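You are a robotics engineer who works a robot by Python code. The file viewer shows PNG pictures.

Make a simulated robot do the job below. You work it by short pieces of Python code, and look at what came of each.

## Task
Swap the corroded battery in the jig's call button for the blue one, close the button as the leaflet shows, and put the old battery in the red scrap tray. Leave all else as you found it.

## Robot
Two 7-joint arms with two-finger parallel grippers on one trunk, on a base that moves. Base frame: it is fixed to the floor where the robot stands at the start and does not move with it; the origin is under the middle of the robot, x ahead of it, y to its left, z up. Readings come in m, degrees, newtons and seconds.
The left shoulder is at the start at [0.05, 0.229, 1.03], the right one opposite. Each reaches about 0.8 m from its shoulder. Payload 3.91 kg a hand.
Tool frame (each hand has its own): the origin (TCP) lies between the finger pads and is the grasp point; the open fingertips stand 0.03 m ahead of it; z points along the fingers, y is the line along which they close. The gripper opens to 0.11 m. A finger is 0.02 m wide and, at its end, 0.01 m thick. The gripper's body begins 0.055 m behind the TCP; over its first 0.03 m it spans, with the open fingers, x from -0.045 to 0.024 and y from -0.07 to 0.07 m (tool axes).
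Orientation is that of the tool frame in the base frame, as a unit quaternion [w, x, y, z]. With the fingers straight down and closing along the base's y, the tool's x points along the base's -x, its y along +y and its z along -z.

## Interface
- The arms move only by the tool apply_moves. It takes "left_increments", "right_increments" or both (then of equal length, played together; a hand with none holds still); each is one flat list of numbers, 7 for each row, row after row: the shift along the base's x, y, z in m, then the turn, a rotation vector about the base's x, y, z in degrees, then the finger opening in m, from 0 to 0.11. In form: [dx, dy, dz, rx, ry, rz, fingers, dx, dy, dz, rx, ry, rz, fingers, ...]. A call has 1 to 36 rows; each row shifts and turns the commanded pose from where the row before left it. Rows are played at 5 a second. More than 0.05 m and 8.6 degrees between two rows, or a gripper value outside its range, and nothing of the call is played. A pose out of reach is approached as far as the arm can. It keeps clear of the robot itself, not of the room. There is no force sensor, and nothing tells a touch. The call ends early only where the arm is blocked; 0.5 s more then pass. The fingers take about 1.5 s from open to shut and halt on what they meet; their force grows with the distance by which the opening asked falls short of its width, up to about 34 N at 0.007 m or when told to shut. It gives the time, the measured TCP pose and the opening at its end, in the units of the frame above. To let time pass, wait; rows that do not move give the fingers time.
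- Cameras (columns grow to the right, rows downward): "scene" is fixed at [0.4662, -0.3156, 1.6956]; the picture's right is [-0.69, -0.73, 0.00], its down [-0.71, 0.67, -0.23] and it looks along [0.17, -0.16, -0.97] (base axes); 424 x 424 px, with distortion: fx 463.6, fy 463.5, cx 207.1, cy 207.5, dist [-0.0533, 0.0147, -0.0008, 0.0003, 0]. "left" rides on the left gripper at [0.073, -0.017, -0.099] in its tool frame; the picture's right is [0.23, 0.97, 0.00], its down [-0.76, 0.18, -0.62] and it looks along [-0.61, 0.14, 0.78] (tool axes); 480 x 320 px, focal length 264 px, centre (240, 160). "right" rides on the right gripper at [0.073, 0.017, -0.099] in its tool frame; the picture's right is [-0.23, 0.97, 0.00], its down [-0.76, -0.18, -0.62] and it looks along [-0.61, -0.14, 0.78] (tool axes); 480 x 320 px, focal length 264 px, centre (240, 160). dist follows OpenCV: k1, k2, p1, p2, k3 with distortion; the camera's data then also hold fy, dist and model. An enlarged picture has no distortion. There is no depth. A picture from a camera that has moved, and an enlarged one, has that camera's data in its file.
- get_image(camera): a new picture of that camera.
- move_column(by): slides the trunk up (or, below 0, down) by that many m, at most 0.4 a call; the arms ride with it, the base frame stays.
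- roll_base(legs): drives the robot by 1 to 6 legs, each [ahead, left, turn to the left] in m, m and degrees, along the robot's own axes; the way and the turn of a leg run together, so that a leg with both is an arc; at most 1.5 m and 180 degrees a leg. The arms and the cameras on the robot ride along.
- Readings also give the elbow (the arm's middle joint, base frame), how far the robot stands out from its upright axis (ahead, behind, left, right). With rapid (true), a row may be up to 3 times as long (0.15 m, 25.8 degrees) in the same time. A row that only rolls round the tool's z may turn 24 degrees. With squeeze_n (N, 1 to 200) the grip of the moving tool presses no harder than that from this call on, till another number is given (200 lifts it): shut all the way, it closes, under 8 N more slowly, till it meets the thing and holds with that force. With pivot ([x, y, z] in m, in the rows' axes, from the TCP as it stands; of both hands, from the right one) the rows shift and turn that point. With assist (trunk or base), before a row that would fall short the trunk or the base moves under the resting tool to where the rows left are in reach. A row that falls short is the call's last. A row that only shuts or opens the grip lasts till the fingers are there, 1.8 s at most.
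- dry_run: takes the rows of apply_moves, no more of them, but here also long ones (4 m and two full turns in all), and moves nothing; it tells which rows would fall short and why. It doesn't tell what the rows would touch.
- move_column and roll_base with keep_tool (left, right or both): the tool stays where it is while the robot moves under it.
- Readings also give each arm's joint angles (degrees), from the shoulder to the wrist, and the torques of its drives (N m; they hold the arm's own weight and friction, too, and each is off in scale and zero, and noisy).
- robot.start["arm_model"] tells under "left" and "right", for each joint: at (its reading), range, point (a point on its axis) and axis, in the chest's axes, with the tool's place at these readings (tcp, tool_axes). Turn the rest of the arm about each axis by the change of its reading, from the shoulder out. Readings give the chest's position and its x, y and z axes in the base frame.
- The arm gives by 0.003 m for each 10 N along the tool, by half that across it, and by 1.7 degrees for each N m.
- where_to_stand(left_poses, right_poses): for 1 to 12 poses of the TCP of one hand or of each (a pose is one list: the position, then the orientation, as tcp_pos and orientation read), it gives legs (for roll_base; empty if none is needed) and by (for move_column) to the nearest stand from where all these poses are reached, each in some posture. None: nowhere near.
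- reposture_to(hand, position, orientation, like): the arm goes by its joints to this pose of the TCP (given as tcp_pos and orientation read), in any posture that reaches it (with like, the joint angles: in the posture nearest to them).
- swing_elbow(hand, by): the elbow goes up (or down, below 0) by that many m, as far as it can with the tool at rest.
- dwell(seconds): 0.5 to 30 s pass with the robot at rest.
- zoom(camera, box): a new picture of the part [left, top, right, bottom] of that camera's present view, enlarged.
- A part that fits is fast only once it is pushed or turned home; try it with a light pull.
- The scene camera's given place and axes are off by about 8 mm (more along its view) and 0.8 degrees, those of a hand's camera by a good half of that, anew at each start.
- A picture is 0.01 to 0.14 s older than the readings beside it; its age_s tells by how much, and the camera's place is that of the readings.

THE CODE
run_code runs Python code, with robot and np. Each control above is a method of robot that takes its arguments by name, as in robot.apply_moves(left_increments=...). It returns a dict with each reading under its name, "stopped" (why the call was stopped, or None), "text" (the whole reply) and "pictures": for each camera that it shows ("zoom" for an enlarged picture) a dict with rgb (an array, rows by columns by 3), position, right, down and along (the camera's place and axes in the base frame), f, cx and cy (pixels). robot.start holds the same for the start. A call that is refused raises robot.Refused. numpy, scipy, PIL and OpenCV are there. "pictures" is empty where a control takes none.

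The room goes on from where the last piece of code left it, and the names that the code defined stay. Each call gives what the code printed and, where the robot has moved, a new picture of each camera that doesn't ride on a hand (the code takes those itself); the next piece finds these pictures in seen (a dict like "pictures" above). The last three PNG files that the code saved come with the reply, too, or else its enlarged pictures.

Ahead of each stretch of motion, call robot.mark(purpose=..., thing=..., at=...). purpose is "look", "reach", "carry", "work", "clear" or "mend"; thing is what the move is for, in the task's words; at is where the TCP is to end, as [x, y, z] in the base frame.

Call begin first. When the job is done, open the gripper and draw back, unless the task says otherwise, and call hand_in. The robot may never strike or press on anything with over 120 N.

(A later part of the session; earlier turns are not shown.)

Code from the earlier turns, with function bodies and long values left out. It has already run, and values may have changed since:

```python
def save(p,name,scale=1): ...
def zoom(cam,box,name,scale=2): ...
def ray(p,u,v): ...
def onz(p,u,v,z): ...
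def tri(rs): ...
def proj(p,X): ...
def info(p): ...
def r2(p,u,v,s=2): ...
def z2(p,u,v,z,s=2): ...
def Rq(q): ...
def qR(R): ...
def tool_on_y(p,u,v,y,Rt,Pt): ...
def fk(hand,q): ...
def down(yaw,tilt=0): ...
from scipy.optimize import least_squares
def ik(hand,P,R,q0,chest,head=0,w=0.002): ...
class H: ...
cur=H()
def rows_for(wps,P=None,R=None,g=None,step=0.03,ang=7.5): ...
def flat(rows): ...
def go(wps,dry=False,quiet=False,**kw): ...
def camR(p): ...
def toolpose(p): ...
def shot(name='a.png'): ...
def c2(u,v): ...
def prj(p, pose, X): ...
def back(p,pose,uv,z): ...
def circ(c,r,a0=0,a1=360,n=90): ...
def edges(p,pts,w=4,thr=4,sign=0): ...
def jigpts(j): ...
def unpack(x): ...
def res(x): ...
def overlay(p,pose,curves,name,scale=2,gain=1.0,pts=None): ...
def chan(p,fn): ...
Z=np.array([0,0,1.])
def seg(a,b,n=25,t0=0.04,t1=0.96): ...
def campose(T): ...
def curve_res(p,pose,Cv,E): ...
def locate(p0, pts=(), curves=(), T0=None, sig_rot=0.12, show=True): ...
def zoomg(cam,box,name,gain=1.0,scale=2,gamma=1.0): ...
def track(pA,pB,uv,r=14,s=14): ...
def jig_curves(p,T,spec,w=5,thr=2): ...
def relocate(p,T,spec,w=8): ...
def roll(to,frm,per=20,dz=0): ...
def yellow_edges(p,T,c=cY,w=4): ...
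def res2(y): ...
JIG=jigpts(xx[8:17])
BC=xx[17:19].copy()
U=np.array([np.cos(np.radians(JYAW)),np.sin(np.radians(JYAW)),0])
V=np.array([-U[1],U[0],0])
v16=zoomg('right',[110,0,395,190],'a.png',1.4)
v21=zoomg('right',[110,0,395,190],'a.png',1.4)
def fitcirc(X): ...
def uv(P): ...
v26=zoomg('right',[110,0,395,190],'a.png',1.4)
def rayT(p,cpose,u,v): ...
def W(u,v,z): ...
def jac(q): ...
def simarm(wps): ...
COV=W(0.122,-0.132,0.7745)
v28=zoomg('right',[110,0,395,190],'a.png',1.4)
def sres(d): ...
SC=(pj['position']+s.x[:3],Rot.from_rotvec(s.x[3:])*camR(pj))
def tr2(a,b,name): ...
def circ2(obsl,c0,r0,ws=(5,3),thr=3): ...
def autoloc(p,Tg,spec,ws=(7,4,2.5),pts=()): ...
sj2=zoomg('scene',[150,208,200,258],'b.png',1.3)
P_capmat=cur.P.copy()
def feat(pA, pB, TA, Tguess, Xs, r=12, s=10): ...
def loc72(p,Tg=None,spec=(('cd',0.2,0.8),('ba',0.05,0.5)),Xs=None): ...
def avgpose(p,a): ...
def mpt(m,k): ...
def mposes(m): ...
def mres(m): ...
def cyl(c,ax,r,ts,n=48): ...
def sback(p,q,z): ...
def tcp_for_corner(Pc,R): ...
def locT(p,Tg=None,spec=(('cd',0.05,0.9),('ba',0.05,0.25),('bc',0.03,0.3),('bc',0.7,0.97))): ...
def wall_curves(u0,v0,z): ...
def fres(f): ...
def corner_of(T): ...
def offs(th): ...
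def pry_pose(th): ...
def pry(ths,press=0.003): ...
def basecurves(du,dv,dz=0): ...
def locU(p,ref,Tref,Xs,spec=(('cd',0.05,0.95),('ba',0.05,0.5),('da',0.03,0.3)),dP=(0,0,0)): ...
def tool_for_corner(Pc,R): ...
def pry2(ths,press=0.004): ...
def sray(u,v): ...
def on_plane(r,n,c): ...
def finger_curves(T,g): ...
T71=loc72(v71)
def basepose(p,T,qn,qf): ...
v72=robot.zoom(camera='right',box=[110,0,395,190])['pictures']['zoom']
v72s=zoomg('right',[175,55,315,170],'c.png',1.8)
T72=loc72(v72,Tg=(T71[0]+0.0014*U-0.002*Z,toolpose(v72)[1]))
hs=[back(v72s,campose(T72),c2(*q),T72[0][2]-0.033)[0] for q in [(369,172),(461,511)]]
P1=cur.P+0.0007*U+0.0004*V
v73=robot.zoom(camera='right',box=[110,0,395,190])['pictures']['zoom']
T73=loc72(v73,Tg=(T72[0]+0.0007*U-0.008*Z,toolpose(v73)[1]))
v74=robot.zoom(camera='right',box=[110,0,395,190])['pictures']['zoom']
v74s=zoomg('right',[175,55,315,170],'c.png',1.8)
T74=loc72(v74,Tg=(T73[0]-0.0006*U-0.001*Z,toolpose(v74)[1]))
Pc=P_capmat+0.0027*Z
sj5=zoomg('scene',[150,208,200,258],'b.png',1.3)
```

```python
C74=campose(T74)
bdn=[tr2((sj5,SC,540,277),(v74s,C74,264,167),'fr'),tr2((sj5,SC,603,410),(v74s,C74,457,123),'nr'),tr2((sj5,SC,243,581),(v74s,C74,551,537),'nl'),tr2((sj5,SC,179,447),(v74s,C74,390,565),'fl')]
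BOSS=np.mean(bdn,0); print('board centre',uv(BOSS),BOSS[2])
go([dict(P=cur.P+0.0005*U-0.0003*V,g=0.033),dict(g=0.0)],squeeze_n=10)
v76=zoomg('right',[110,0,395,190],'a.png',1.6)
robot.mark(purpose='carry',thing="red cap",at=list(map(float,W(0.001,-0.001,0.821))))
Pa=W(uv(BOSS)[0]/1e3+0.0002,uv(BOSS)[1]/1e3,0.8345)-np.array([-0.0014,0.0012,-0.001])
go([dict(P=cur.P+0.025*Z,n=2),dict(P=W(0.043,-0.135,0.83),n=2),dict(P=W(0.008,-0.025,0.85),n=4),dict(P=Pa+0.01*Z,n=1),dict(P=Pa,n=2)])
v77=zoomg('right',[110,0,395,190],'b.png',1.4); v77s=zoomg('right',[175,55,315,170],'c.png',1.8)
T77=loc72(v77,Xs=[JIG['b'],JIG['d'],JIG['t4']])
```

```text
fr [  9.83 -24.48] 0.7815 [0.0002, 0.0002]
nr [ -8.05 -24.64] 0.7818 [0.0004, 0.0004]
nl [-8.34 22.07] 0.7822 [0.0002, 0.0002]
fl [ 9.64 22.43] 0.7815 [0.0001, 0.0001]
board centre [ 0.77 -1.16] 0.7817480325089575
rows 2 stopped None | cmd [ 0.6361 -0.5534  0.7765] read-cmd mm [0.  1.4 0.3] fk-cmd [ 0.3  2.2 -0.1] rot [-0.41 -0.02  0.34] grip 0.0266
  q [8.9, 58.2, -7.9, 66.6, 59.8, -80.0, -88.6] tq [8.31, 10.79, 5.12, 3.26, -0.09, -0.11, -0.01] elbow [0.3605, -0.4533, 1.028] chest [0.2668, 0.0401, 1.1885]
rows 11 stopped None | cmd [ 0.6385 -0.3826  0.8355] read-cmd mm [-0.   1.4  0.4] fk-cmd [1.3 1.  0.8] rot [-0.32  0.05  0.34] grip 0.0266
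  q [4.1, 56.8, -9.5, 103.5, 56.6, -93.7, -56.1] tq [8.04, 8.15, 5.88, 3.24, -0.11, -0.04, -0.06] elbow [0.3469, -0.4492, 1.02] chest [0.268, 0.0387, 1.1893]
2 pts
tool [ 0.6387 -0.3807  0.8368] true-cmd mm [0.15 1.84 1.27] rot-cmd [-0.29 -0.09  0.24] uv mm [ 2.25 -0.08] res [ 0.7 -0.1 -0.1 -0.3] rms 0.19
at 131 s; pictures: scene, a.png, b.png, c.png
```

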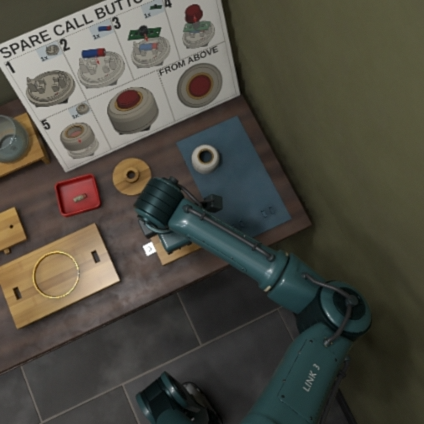

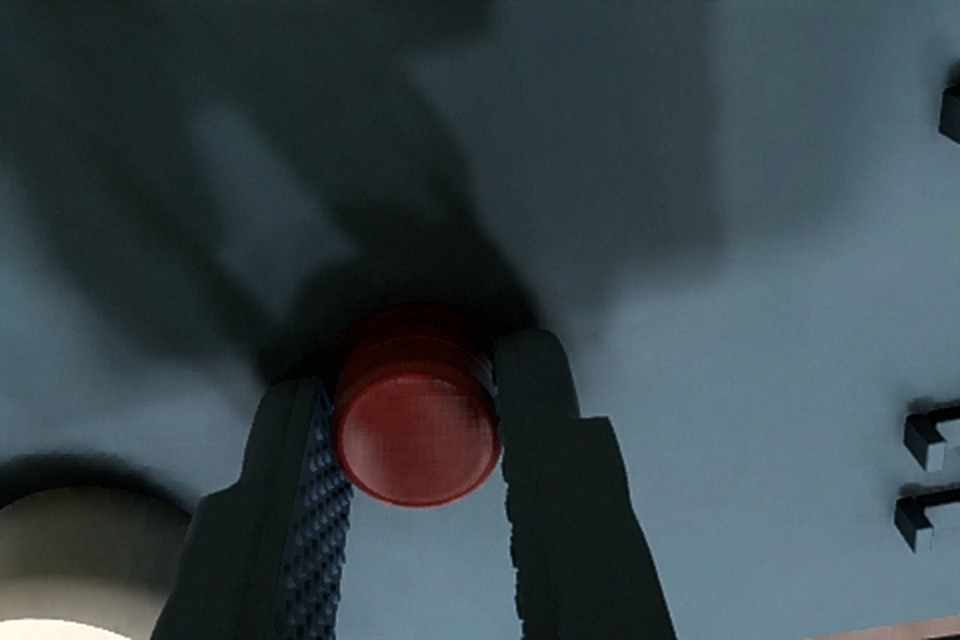

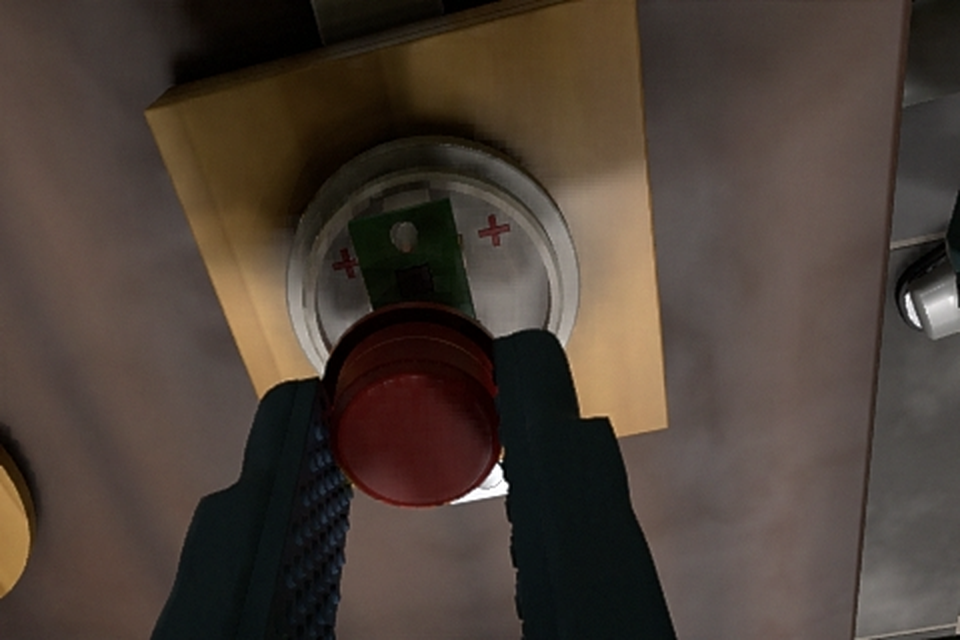

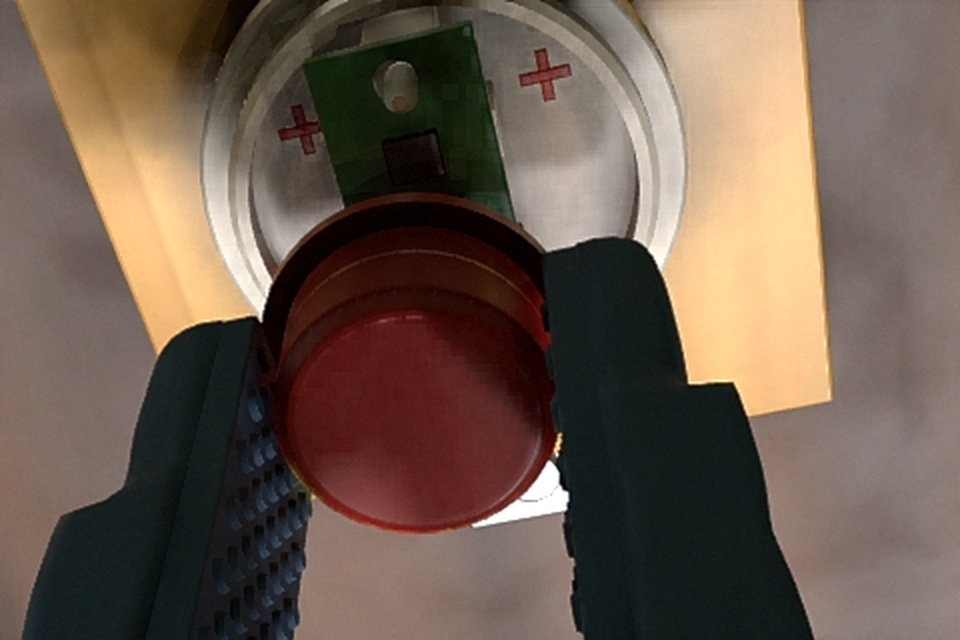

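```python
go([dict(P=cur.P-0.0012*U-0.0005*V-0.006*Z,n=2)])
v78=zoomg('right',[110,0,395,190],'b.png',1.4)
T78=loc72(v78,Tg=(T77[0]-0.0016*U-0.0005*V-0.006*Z,toolpose(v78)[1]))
E=edges(v78,prj(v78,campose(T78),circ(T78[0]+[0,0,-0.0205]-0.0004*V+0.0003*U,0.0133,20,130,40)),w=4,thr=3)
for dz in (-0.0225,-0.0215,-0.0205):
    X=back(v78,campose(T78),E,T78[0][2]+dz); c,e=fitcirc(X); print(dz,uv(c),c[2],e,len(E))
```

```text
rows 2 stopped None | cmd [ 0.6372 -0.3827  0.8295] read-cmd mm [0.3 1.5 0.2] fk-cmd [ 0.8 -0.  -0.1] rot [-0.32  0.05  0.34] grip 0.0266
  q [3.4, 56.6, -9.7, 103.0, 56.1, -92.7, -56.4] tq [8.93, 7.83, 5.69, 3.25, -0.17, -0.04, -0.03] elbow [0.3442, -0.4482, 1.017] chest [0.2679, 0.0387, 1.1893]
3 pts
tool [ 0.6371 -0.3814  0.8297] true-cmd mm [-0.16  1.25  0.23] rot-cmd [-0.35 -0.03  0.21] uv mm [ 0.94 -1.23] res [ 0.4 -0.1  0.  -0.1  0.1 -0.1] rms 0.2
-0.0225 [ 1.42 -1.64] 0.01382701548192385 0.09044129897027639 39
-0.0215 [ 1.26 -2.23] 0.013710813471802502 0.08967052195090561 39
-0.0205 [ 1.09 -2.82] 0.013594611319611632 0.08889988149231781 39
at 131 s; pictures: scene, b.png
```

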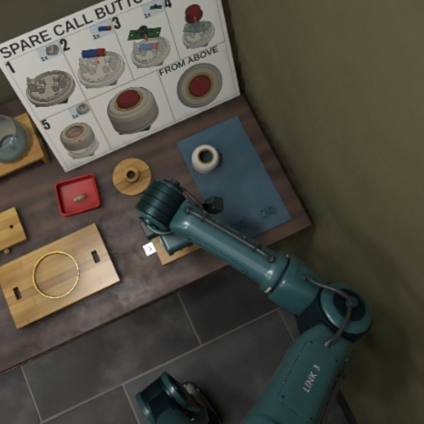

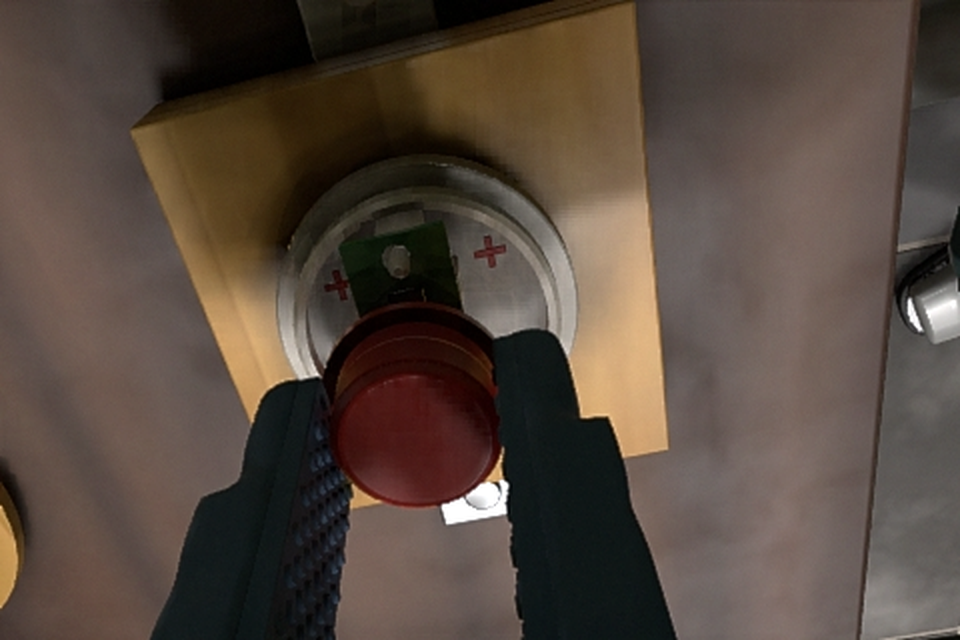

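```python
robot.mark(purpose='work',thing="red cap",at=list(map(float,cur.P-0.0085*Z)))
P1=cur.P-0.0004*U+0.0005*V
go([dict(P=P1-0.001*Z,n=1),dict(P=P1-0.0085*Z,n=4)])
v79=zoomg('right',[110,0,395,190],'b.png',1.4)
T79=loc72(v79,Tg=(T78[0]-0.008*Z,toolpose(v79)[1]))
```

```text
rows 5 stopped None | cmd [ 0.637  -0.3821  0.821 ] read-cmd mm [0.4 1.1 0.4] fk-cmd [1.6 0.9 0.1] rot [-0.41 -0.02  0.34] grip 0.0266
  q [3.3, 55.9, -10.4, 102.2, 55.3, -91.6, -56.7] tq [8.33, 7.54, 5.32, 3.05, -0.07, -0.08, -0.05] elbow [0.346, -0.4444, 1.0133] chest [0.2678, 0.0388, 1.1894]
3 pts
tool [ 0.6374 -0.3807  0.8211] true-cmd mm [0.41 1.39 0.11] rot-cmd [-0.28 -0.03  0.26] uv mm [ 1.04 -0.42] res [ 0.3 -0.1 -0.3  0.  -0.1 -0. ] rms 0.2
at 133 s; pictures: scene, b.png
```

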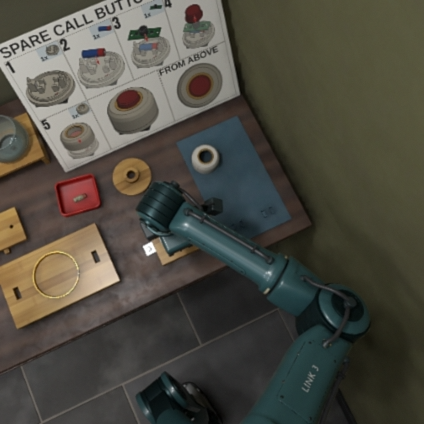

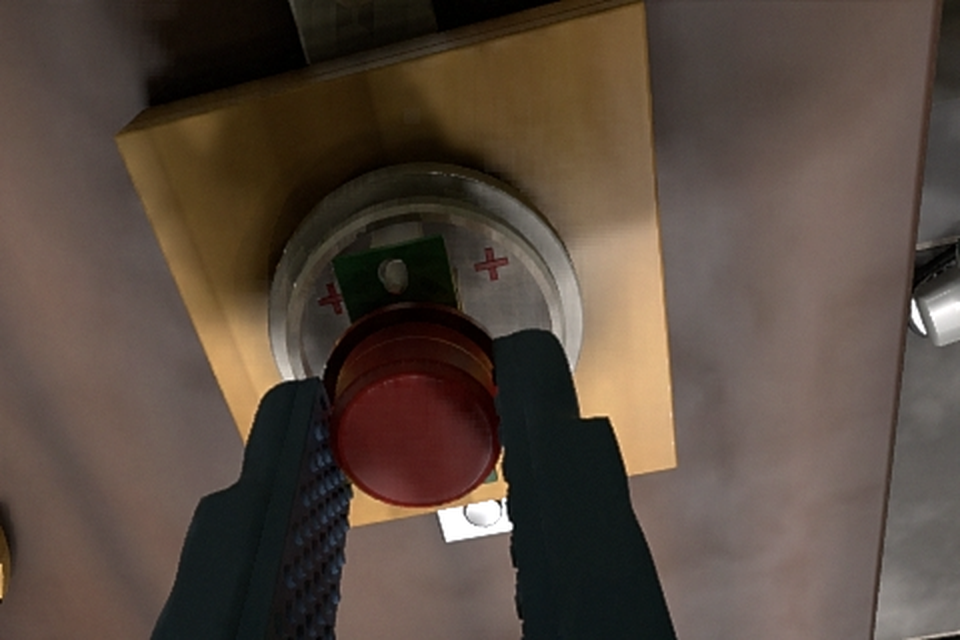

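```python
go([dict(P=cur.P-0.0007*U-0.0008*Z,n=1)])
robot.mark(purpose='clear',thing="red cap",at=list(map(float,cur.P+0.025*Z)))
go([dict(g=0.042,n=1)])
v80=zoomg('right',[110,0,395,190],'c.png',1.4); T80=loc72(v80,Tg=(T79[0]-0.0006*U-0.0006*Z,toolpose(v80)[1]))
Pcv=COV+0.0005*U+0.0005*V+0.0015*Z
robot.mark(purpose='reach',thing="call button's cover",at=list(map(float,Pcv)))
wps=[dict(P=cur.P+0.025*Z,n=2),dict(P=W(0.035,-0.038,0.85),R=down(82),g=0.06,n=2),dict(P=W(0.105,-0.113,0.832),R=down(100),g=0.078,n=4),dict(P=Pcv+0.037*Z,R=down(104),g=0.08,n=1),dict(P=Pcv,n=4)]
simarm(wps); d=go(wps,dry=True)
if 'every row' in d['text']:
    go(wps); v81=zoomg('right',[110,0,395,190],'a.png',1.5); sj6=zoomg('scene',[150,208,200,258],'b.png',1.3)
```

```text
rows 1 stopped None | cmd [ 0.6363 -0.3819  0.8202] read-cmd mm [0.5 3.  0.8] fk-cmd [1.8 0.6 1.3] rot [-0.41 -0.02  0.34] grip 0.0266
  q [3.2, 56.0, -10.4, 102.4, 55.2, -91.6, -56.5] tq [6.9, 7.82, 4.99, 3.18, 0.03, -0.09, 0.02] elbow [0.346, -0.4444, 1.0133] chest [0.2678, 0.0388, 1.1894]
rows 1 stopped None | cmd [ 0.6363 -0.3819  0.8202] read-cmd mm [-0.1  3.3 -2.3] fk-cmd [ 0.8  1.6 -0.6] rot [-0.41 -0.02  0.34] grip 0.0414
  q [2.9, 55.9, -10.4, 102.5, 55.1, -91.4, -56.5] tq [8.2, 7.54, 5.69, 3.26, -0.1, -0.12, -0.02] elbow [0.3435, -0.4433, 1.0131] chest [0.2679, 0.0387, 1.1893]
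2 pts
tool [ 0.6362 -0.3794  0.8194] true-cmd mm [-0.16  2.46 -0.83] rot-cmd [-0.36 -0.08  0.23] uv mm [-0.54  0.42] res [ 0.5 -0.1 -0.  -0.1] rms 0.26
[  3.  58.  -8. 105.  58. -94. -55.] [ 0.344 -0.452  1.023] v -0.325 u 0.466
[  9.  60. -10.  95.  60. -93. -73.] [ 0.359 -0.457  1.036] v -0.326 u 0.482
[  27.   57.  -19.   66.   58.  -88. -111.] [ 0.411 -0.447  1.041] v -0.3 u 0.528
[  33.   54.  -22.   54.   56.  -85. -122.] [ 0.434 -0.436  1.04 ] v -0.283 u 0.547
[  34.   50.  -23.   47.   55.  -80. -125.] [ 0.444 -0.424  1.029] v -0.268 u 0.552
13 every row is in reach
rows 13 stopped None | cmd [ 0.7131 -0.5426  0.776 ] read-cmd mm [-0.9  0.6 -1.3] fk-cmd [-0.5 -0.6 -0.6] rot [-0.09  0.07  0.22] grip 0.0802
  q [33.6, 50.2, -23.1, 47.0, 54.8, -79.9, -124.7] tq [11.93, 8.68, 4.19, 3.64, -0.08, -0.01, 0.03] elbow [0.4422, -0.4242, 1.0288] chest [0.2679, 0.0387, 1.1893]
at 137 s; pictures: scene, c.png, a.png, b.png
```

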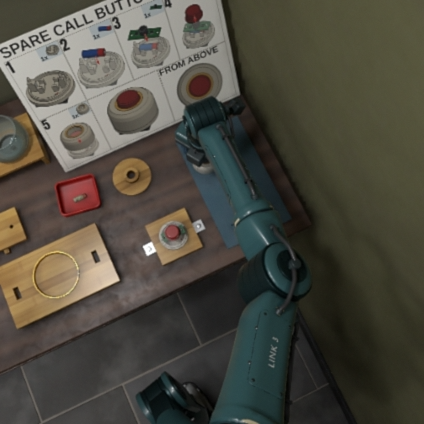

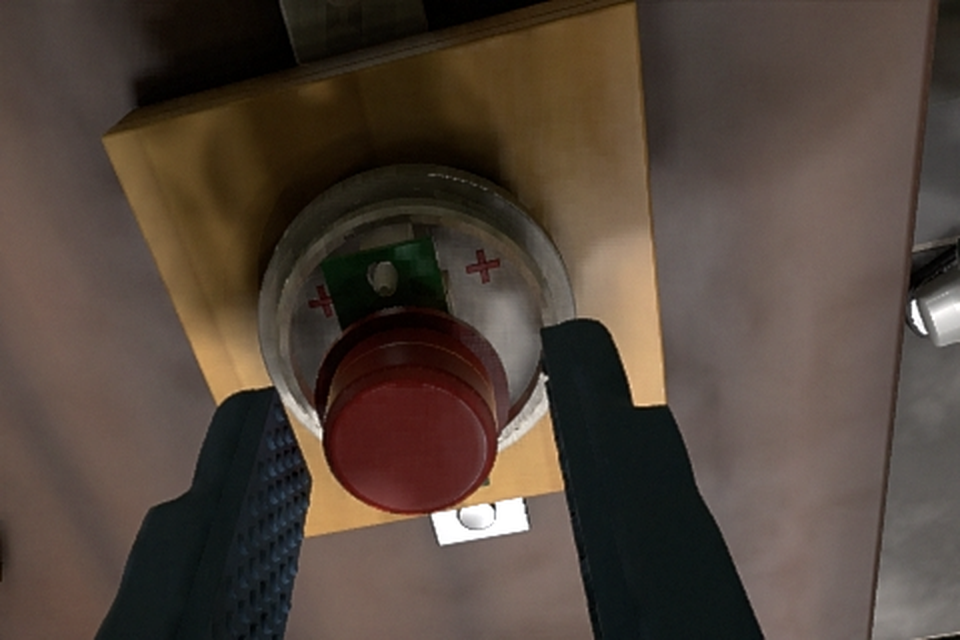

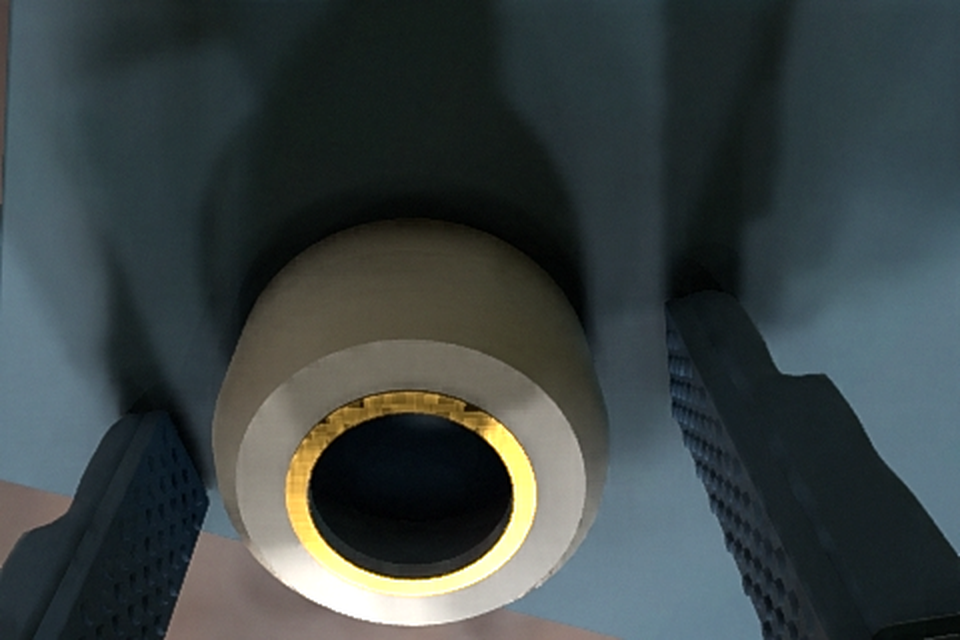

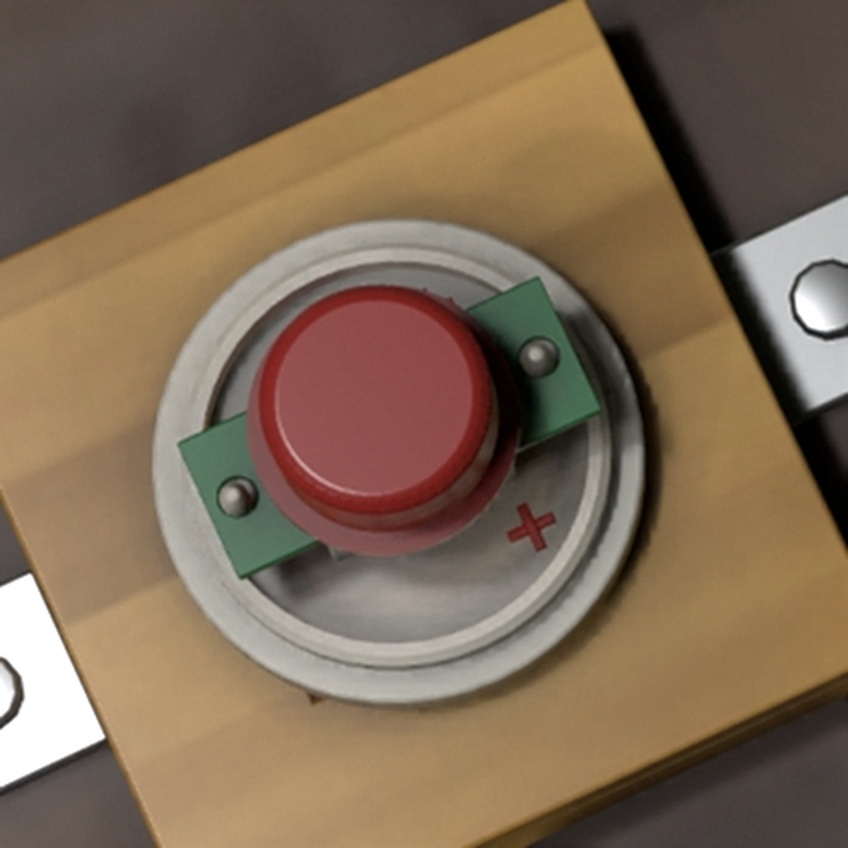

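```python
def ring_in_tool(p,z0=0.0035):
    T=(np.zeros(3),down(0)); 
    E=yellow_edges(p,T,circ([0,0,-z0],0.0176,n=300),w=8)
    f=lambda c:(np.linalg.norm(back(p,campose(T),E,c[2])[:,:2]-c[:2],axis=1)-0.0176)*1e3
    s=least_squares(f,[0,0,-z0],loss='cauchy',f_scale=0.1,x_scale=1e-3); c=T[1].inv().apply(s.x); print('ring in tool mm',np.round(c*1e3,2),len(E),round(float(np.median(np.abs(s.fun))),3)); return c
for p in (v16,v21,v26,v28,v81): c=ring_in_tool(p)
```

```text
ring in tool mm [ 0.25 -0.41  3.05] 57 0.088
ring in tool mm [ 0.2  -0.39  3.61] 59 0.073
ring in tool mm [-0.63 -0.32  3.53] 60 0.039
ring in tool mm [-0.72 -0.36  3.6 ] 60 0.03
ring in tool mm [ 0.4  -0.85  4.84] 60 0.032
at 137 s; pictures: none, as the robot has not moved
```

```python
go([dict(P=cur.P+cur.R.apply([0.0003,-0.0005,0]),g=0.066),dict(g=0.0)],squeeze_n=20)
v82=robot.zoom(camera='right',box=[110,0,395,190])['pictures']['zoom']; cT_=ring_in_tool(v82,0.0045)
BASEC=W(0.0003,-0.0008,0)
robot.mark(purpose='carry',thing="call button's cover",at=list(map(float,BASEC+0.804*Z)))
Pa=BASEC+0.845*Z-np.array([0.0,0.001,0])
wps=[dict(P=cur.P+0.02*Z,n=1),dict(P=W(0.108,-0.117,0.83),R=down(112),n=2),dict(P=W(0.07,-0.076,0.855),R=down(128),n=3),dict(P=W(0.012,-0.013,0.858),R=down(148),n=3),dict(P=Pa+0.006*Z,R=down(152),n=1),dict(P=Pa,n=1)]
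simarm(wps); d=go(wps,dry=True)
if 'every row' in d['text']:
    go(wps); v83=zoomg('right',[110,0,395,190],'a.png',1.4)
```

```text
rows 2 stopped None | cmd [ 0.7136 -0.5428  0.776 ] read-cmd mm [ 0.3  1.5 -1. ] fk-cmd [-0.1 -0.6 -0.7] rot [-0.23 -0.11  0.29] grip 0.0579
  q [34.0, 50.0, -23.2, 46.5, 54.6, -79.9, -124.9] tq [12.4, 8.21, 3.68, 3.0, -0.14, -0.06, -0.06] elbow [0.4474, -0.4225, 1.0293] chest [0.2679, 0.0387, 1.1893]
ring in tool mm [-0.32 -0.3   4.87] 60 0.034
[  33.   52.  -22.   51.   56.  -83. -123.] [ 0.439 -0.431  1.035] v -0.276 u 0.55
[  28.   57.  -21.   64.   59.  -87. -124.] [ 0.414 -0.447  1.044] v -0.3 u 0.531
[  19.   63.  -19.   83.   65.  -89. -126.] [ 0.38  -0.465  1.058] v -0.327 u 0.504
[  10.   67.  -19.  103.   67.  -87. -129.] [ 0.355 -0.475  1.069] v -0.344 u 0.483
[   8.   67.  -20.  105.   66.  -86. -131.] [ 0.352 -0.474  1.068] v -0.344 u 0.48
[   8.   67.  -20.  105.   65.  -86. -131.] [ 0.352 -0.473  1.065] v -0.343 u 0.479
11 every row is in reach
rows 11 stopped None | cmd [ 0.6366 -0.3818  0.845 ] read-cmd mm [-0.7  0.5 -1.9] fk-cmd [-0.6 -0.1 -0.6] rot [ 0.11 -0.5  -0.13] grip 0.0579
  q [7.2, 66.8, -19.0, 105.1, 64.8, -85.5, -130.8] tq [8.3, 9.04, 6.68, 2.67, -0.11, -0.08, 0.01] elbow [0.3495, -0.4722, 1.0617] chest [0.2674, 0.0393, 1.1887]
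at 141 s; pictures: scene, a.png
```

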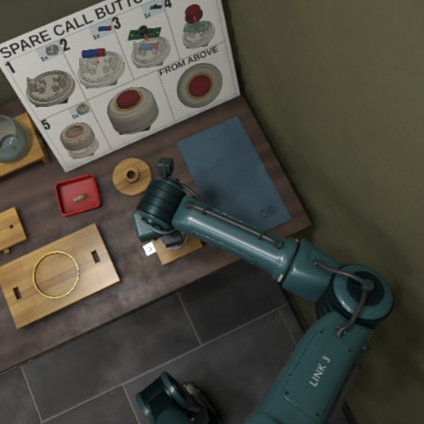

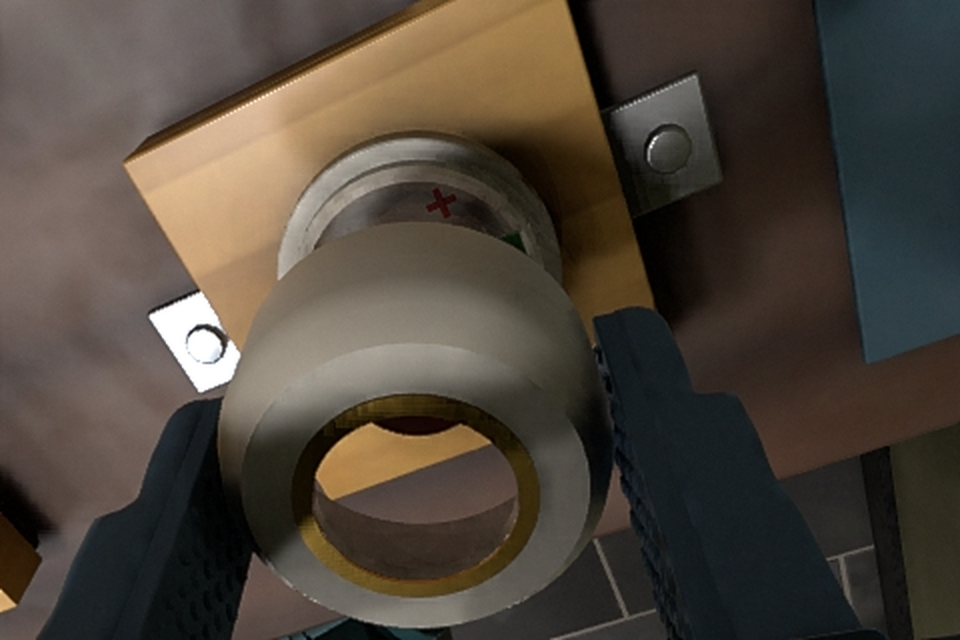

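```python
pts=[(v83,JIG['a'],(122,164)),(v83,JIG['t2'],(696,71)),(v83,JIG['t1'],(722,180)),(v83,JIG['t4'],(148,316)),(v83,JIG['t3'],(200,392)),(v83,JIG['d'],(331,499))]
T83=locate(v83,pts); SP152=[('ad',0.05,0.4),('bc',0.1,0.55)]
T83=autoloc(v83,T83[0],SP152,ws=(3,2),pts=pts)
cT_=ring_in_tool(v83,0.0045)
def cover_centre(T): return T[0]+T[1].apply(cT_+[0,0,0.03])
print('cover bottom centre',uv(cover_centre(T83)),cover_centre(T83)[2])
def base_centre(p,T,a0,a1,z=0.7565,r=0.0297):
    E=edges(p,prj(p,campose(T),circ(W(0.0003,-0.0008,z),r,a0,a1,50)),w=3,thr=3); X=back(p,campose(T),E,z)
    s=least_squares(lambda c:(np.linalg.norm(X[:,:2]-c[:2],axis=1)-r)*1e3,BC,loss='cauchy',f_scale=0.1,x_scale=1e-3); print('base',uv(s.x),len(E),np.median(np.abs(s.fun))); return s.x
print('plus',uv(back(v83,campose(T83),c2(440,203),0.7636)[0]))
E=edges(sj6,prj(sj6,SC,circ(W(0.0003,-0.0008,0.7625),0.0296,n=80)),w=4,thr=4); c,e=fitcirc(back(sj6,SC,E,0.7625)); print('scene base',uv(c),c[2],e)
E=edges(sj2,prj(sj2,SC,circ(W(0.0003,-0.0008,0.7625),0.0296,n=80)),w=4,thr=4); c,e=fitcirc(back(sj2,SC,E,0.7625)); print('scene base earlier',uv(c),c[2],e)
basepose(v74s,T74,(539,167),(268,224));
```

```text
tool [ 0.6361 -0.3811  0.844 ] true-cmd mm [-0.48  0.7  -1.01] rot-cmd [ 0.09 -0.42 -0.11] uv mm [-0.06 -1.23] res [ 0.  -0.3  0.8  1.1 -0.9 -0.9  0.2 -0.7  0.1  0.3 -0.3  0.6] rms 0.53
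tool [ 0.6361 -0.3808  0.8435] true-cmd mm [-0.48  0.97 -1.51] rot-cmd [ 0.06 -0.39 -0.08] uv mm [-0.15 -0.98] res [-0.1 -0.6  2.   0.7  0.2 -1.   0.  -0.6 -0.   0.6 -0.1  1.1] rms 0.38
ring in tool mm [-0.46 -0.47  5.29] 44 0.027
cover bottom centre [-0.3  -0.32] 0.8082035708700293
plus [ 14.94 -10.92]
scene base [ 0.93 -0.33] 0.02940898288822731 0.09106127665094564
scene base earlier [0.66 0.21] 0.029387091916707353 0.37330465119310474
base [ 0.36 -1.14] yaw 72.01660429584585 plus dist 0.029257405189838586
at 141 s; pictures: none, as the robot has not moved
```

```python
robot.mark(purpose='work',thing="call button's cover",at=list(map(float,BASEC+0.804*Z)))
go([dict(P=cur.P+0.0005*U-0.0002*V-0.023*Z,n=4)])
v84=zoomg('right',[110,0,395,190],'a.png',1.4)
def locR(p,ref,Tref,names,spec,Tg):
    Tg=(Tg,toolpose(p)[1]); pts=feat(ref,p,Tref,Tg,[JIG[k] for k in names],s=18)
    T=locate(p,pts,T0=Tg,show=False); print(len(pts),'pts'); T=autoloc(p,T[0],spec,ws=(3,2),pts=pts)
    print('cover bottom centre',uv(cover_centre(T)),round(cover_centre(T)[2],4)); return T
cT_=np.array([-0.00035,-0.00035,0.005])
T84=locR(v84,v83,T83,['a','t1','t2','t4'],SP152,T83[0]+0.0005*U-0.023*Z)
```

```text
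rows 4 stopped None | cmd [ 0.637  -0.3822  0.822 ] read-cmd mm [-1.3  2.9 -0.6] fk-cmd [-0.5  1.3 -0.3] rot [ 0.11 -0.5  -0.13] grip 0.0579
  q [7.1, 64.6, -20.9, 102.7, 62.5, -83.6, -131.7] tq [8.2, 8.24, 6.36, 2.56, -0.19, -0.04, -0.03] elbow [0.3476, -0.4679, 1.0541] chest [0.2675, 0.0393, 1.1887]
4 pts
tool [ 0.6371 -0.3801  0.8209] true-cmd mm [ 0.12  2.08 -1.06] rot-cmd [ 0.12 -0.26 -0.1 ] uv mm [0.58 0.07] res [ 0.1 -0.1  0.4 -0.2  0.   0.3 -0.1 -0.1] rms 0.14
cover bottom centre [0.43 0.59] 0.7859
at 142 s; pictures: scene, a.png
```

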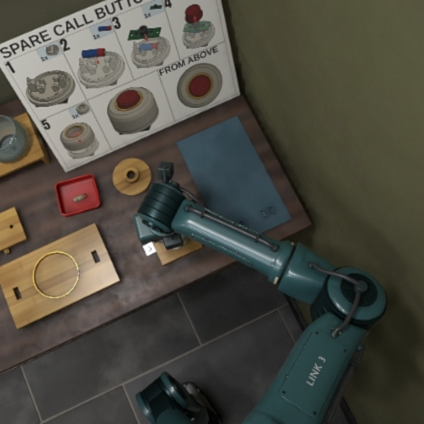

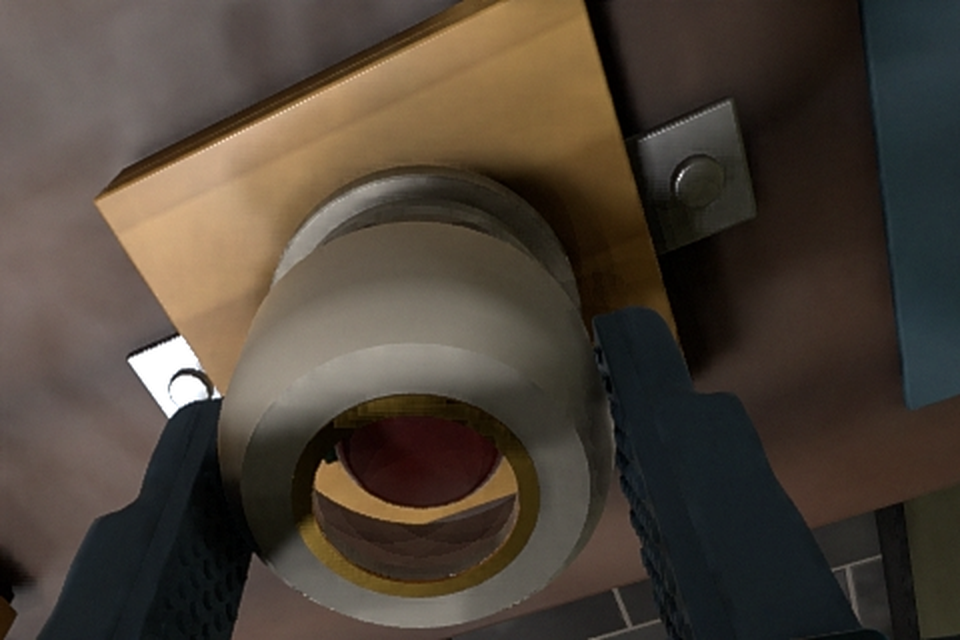

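```python
P1=cur.P-0.0011*V
go([dict(P=P1-0.0015*Z,n=1),dict(P=P1-0.013*Z,n=4)])
v85=zoomg('right',[110,0,395,190],'a.png',1.4)
T85=locR(v85,v84,T84,['a','t1','t2','t4'],SP152,T84[0]-0.0011*V-0.013*Z)
```

```text
rows 5 stopped None | cmd [ 0.6367 -0.3832  0.809 ] read-cmd mm [-0.4  0.8 -1.1] fk-cmd [-0.3  0.3 -1.2] rot [ 0.11 -0.5  -0.13] grip 0.0579
  q [6.7, 63.6, -21.8, 101.0, 61.3, -81.9, -132.6] tq [7.65, 8.3, 6.16, 2.26, -0.13, -0.1, -0.03] elbow [0.3504, -0.4641, 1.0468] chest [0.2675, 0.0393, 1.1887]
4 pts
tool [ 0.6368 -0.382   0.8069] true-cmd mm [ 0.09  1.25 -2.14] rot-cmd [ 0.13 -0.47 -0.2 ] uv mm [ 0.81 -1.84] res [-0.  -0.1  0.4 -0.2 -0.   0.1  0.1  0.1] rms 0.17
cover bottom centre [ 0.78 -1.27] 0.7719
at 143 s; pictures: scene, a.png
```

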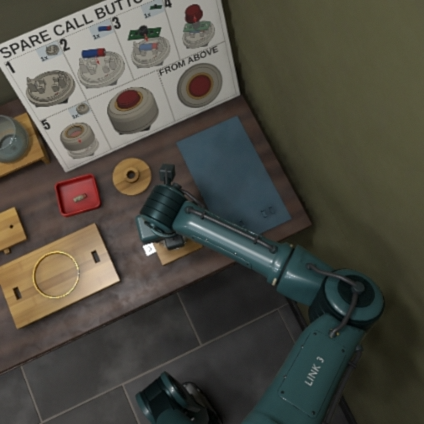

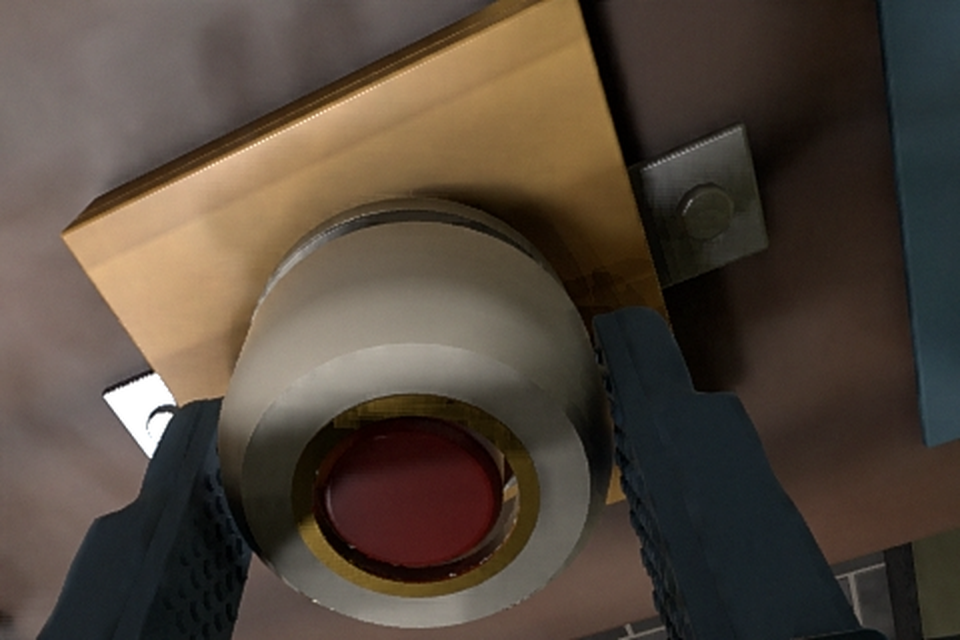

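```python
P1=cur.P+0.0007*V-0.0004*U
go([dict(P=P1-0.001*Z,n=1),dict(P=P1-0.0052*Z,n=3)])
v86=zoomg('right',[110,0,395,190],'a.png',1.4); v86s=zoomg('right',[200,35,300,102],'b.png',1.6)
T86=locR(v86,v85,T85,['a','t1','t2','t4'],SP152,T85[0]+0.0007*V-0.004*Z)
```

```text
rows 4 stopped None | cmd [ 0.6365 -0.3824  0.8038] read-cmd mm [ 0.4  1.2 -2. ] fk-cmd [ 0.1  1.1 -0.6] rot [ 0.31 -0.19 -0.13] grip 0.0579
  q [6.9, 63.0, -22.3, 100.4, 60.9, -81.6, -132.8] tq [9.09, 8.44, 6.5, 1.58, -0.6, 0.02, -0.07] elbow [0.3506, -0.4617, 1.0438] chest [0.2672, 0.0396, 1.1887]
4 pts
tool [ 0.6366 -0.3807  0.8019] true-cmd mm [ 0.1   1.73 -1.91] rot-cmd [ 0.25 -0.27 -0.09] uv mm [ 0.27 -0.67] res [ 0.  -0.1  0.1 -0.  -0.3  0.4 -0.1 -0.2] rms 0.15
cover bottom centre [ 0.1  -0.07] 0.7669
at 144 s; pictures: scene, a.png, b.png
```

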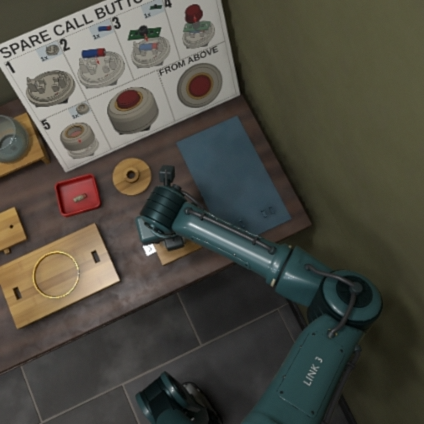

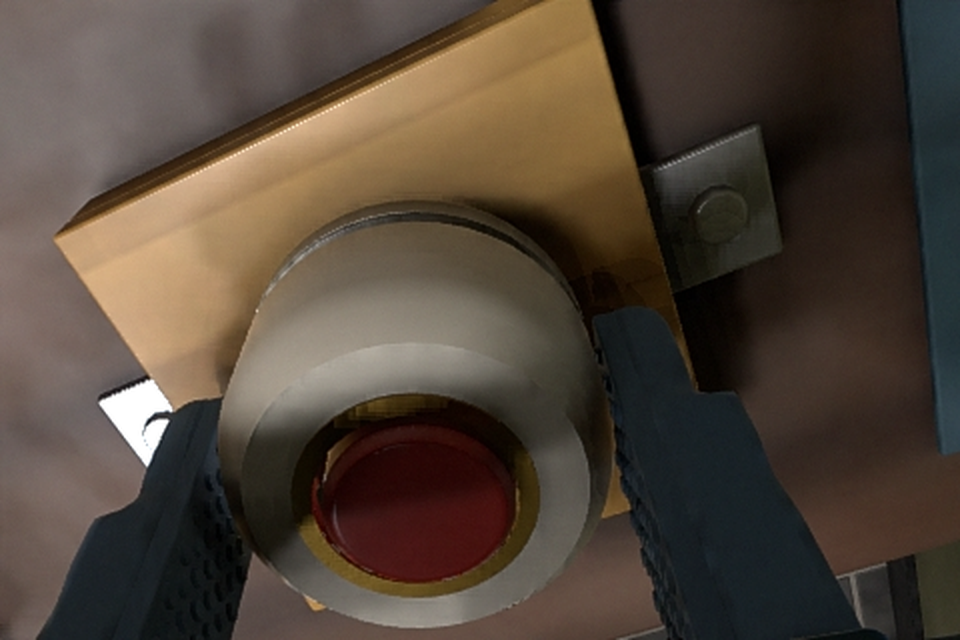

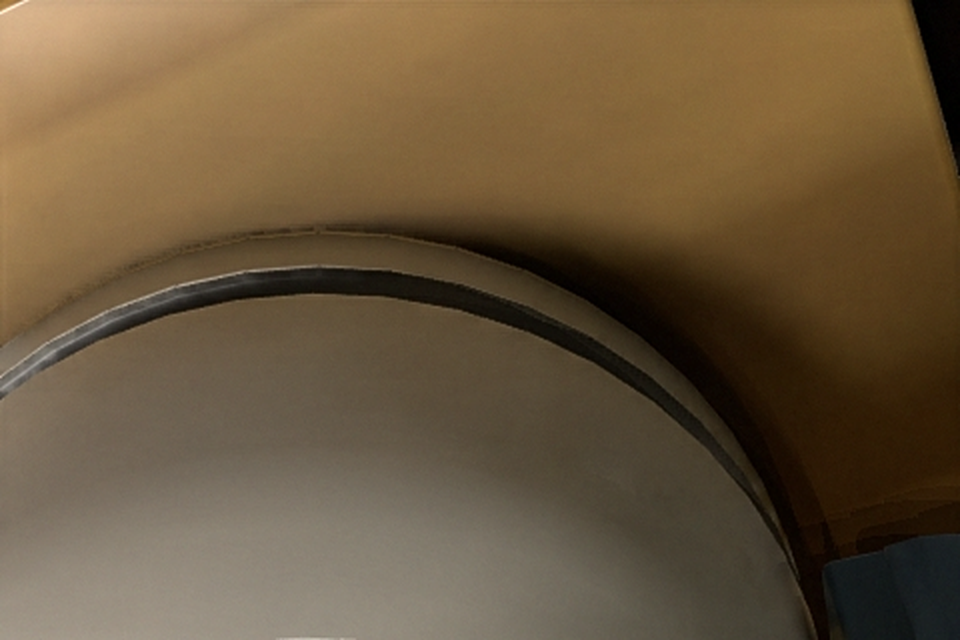

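```python
go([dict(P=cur.P-0.002*Z,R=down(145),n=1)]+roll(-18,145,16.5))
v87=zoomg('right',[110,0,395,190],'a.png',1.4); v87s=zoomg('right',[200,35,300,102],'b.png',1.6)
T87=locR(v87,v21,locate(v21,[(v21,JIG['c'],(68,167)),(v21,JIG['d'],(656,22)),(v21,JIG['t3'],(778,183)),(v21,JIG['t4'],(778,307)),(v21,JIG['t1'],(72,342))],show=False),['c','d','t3','t4','t1'],[('cb',0.05,0.45),('da',0.05,0.35)],T86[0]-0.001*Z)
```

```text
rows 11 stopped None | cmd [ 0.6365 -0.3824  0.8018] read-cmd mm [-0.6  0.8  0.6] fk-cmd [-0.4  1.9  0.1] rot [-0.23  0.04  0.05] grip 0.0579
  q [1.2, 36.1, 5.9, 100.2, 36.7, -102.9, 19.0] tq [7.41, 7.08, 3.47, 4.33, -0.21, -0.44, -0.06] elbow [0.3387, -0.3753, 0.9417] chest [0.2673, 0.0404, 1.1893]
4 pts
tool [ 0.6358 -0.3796  0.8015] true-cmd mm [-0.69  2.83 -0.35] rot-cmd [-0.1  -0.04  0.02] uv mm [-0.81  0.14] res [-1.3  0.4 -0.6 -0.3 -0.4 -0.2 -0.3  0.7] rms 0.47
cover bottom centre [-0.43 -0.27] 0.7665
at 147 s; pictures: scene, a.png, b.png
```

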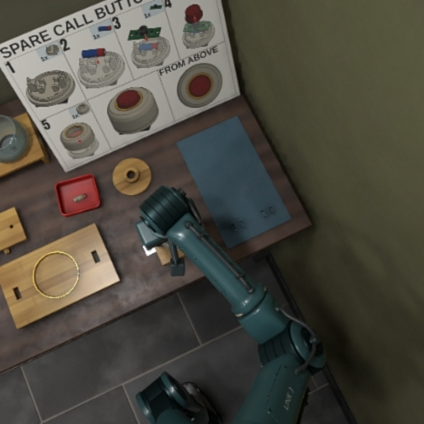

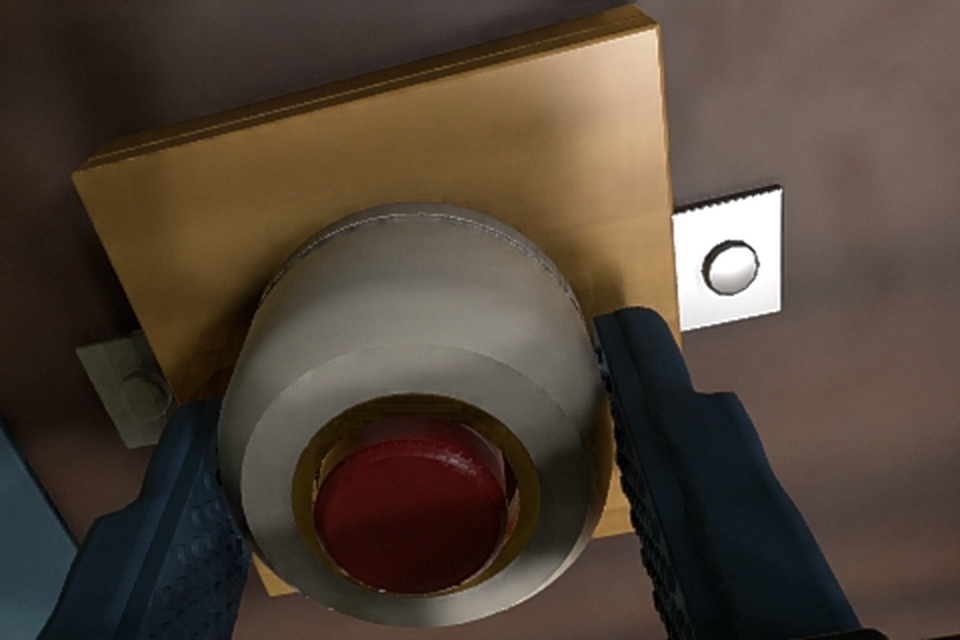

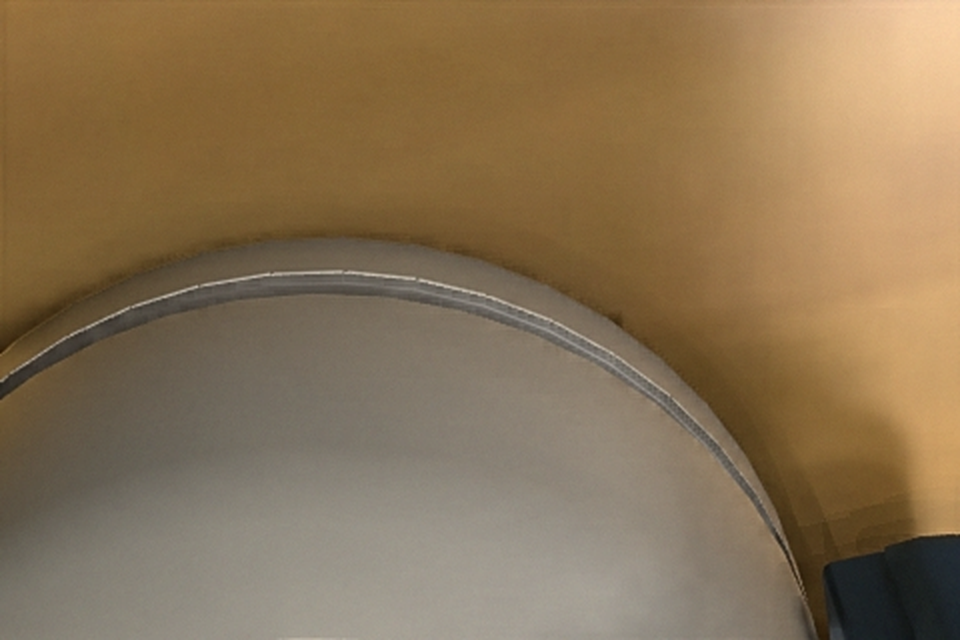

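```python
for tgt in (-225,-210,-195,-180):
    wps=[dict(P=cur.P-0.0015*Z+0.0003*U,R=down(-25),n=1)]+roll(tgt,-25,17)
    d=go(wps,dry=True)
    if 'every row' in d['text']: break
simarm(wps[-1:] if False else [])
tgt+=10; wps=[dict(P=cur.P-0.0015*Z+0.0003*U,R=down(-25),n=1)]+roll(tgt,-25,17)
go(wps); yaw=tgt; print(yaw)
v88=zoomg('right',[110,0,395,190],'a.png',1.4); v88s=zoomg('right',[200,35,300,102],'b.png',1.6)
```

```text
13 every row is in reach
rows 13 stopped None | cmd [ 0.6368 -0.3825  0.8003] read-cmd mm [-1.   1.6  0.5] fk-cmd [-1.2  2.6 -0.2] rot [ 0.11 -0.03 -0.02] grip 0.0579
  q [26.8, -11.6, 51.9, 99.9, -29.1, -106.8, 158.8] tq [10.92, 1.71, -3.4, 4.73, -0.15, 0.2, 0.02] elbow [0.4667, -0.142, 0.9189] chest [0.2672, 0.0407, 1.1894]
-215
at 150 s; pictures: scene, a.png, b.png
```

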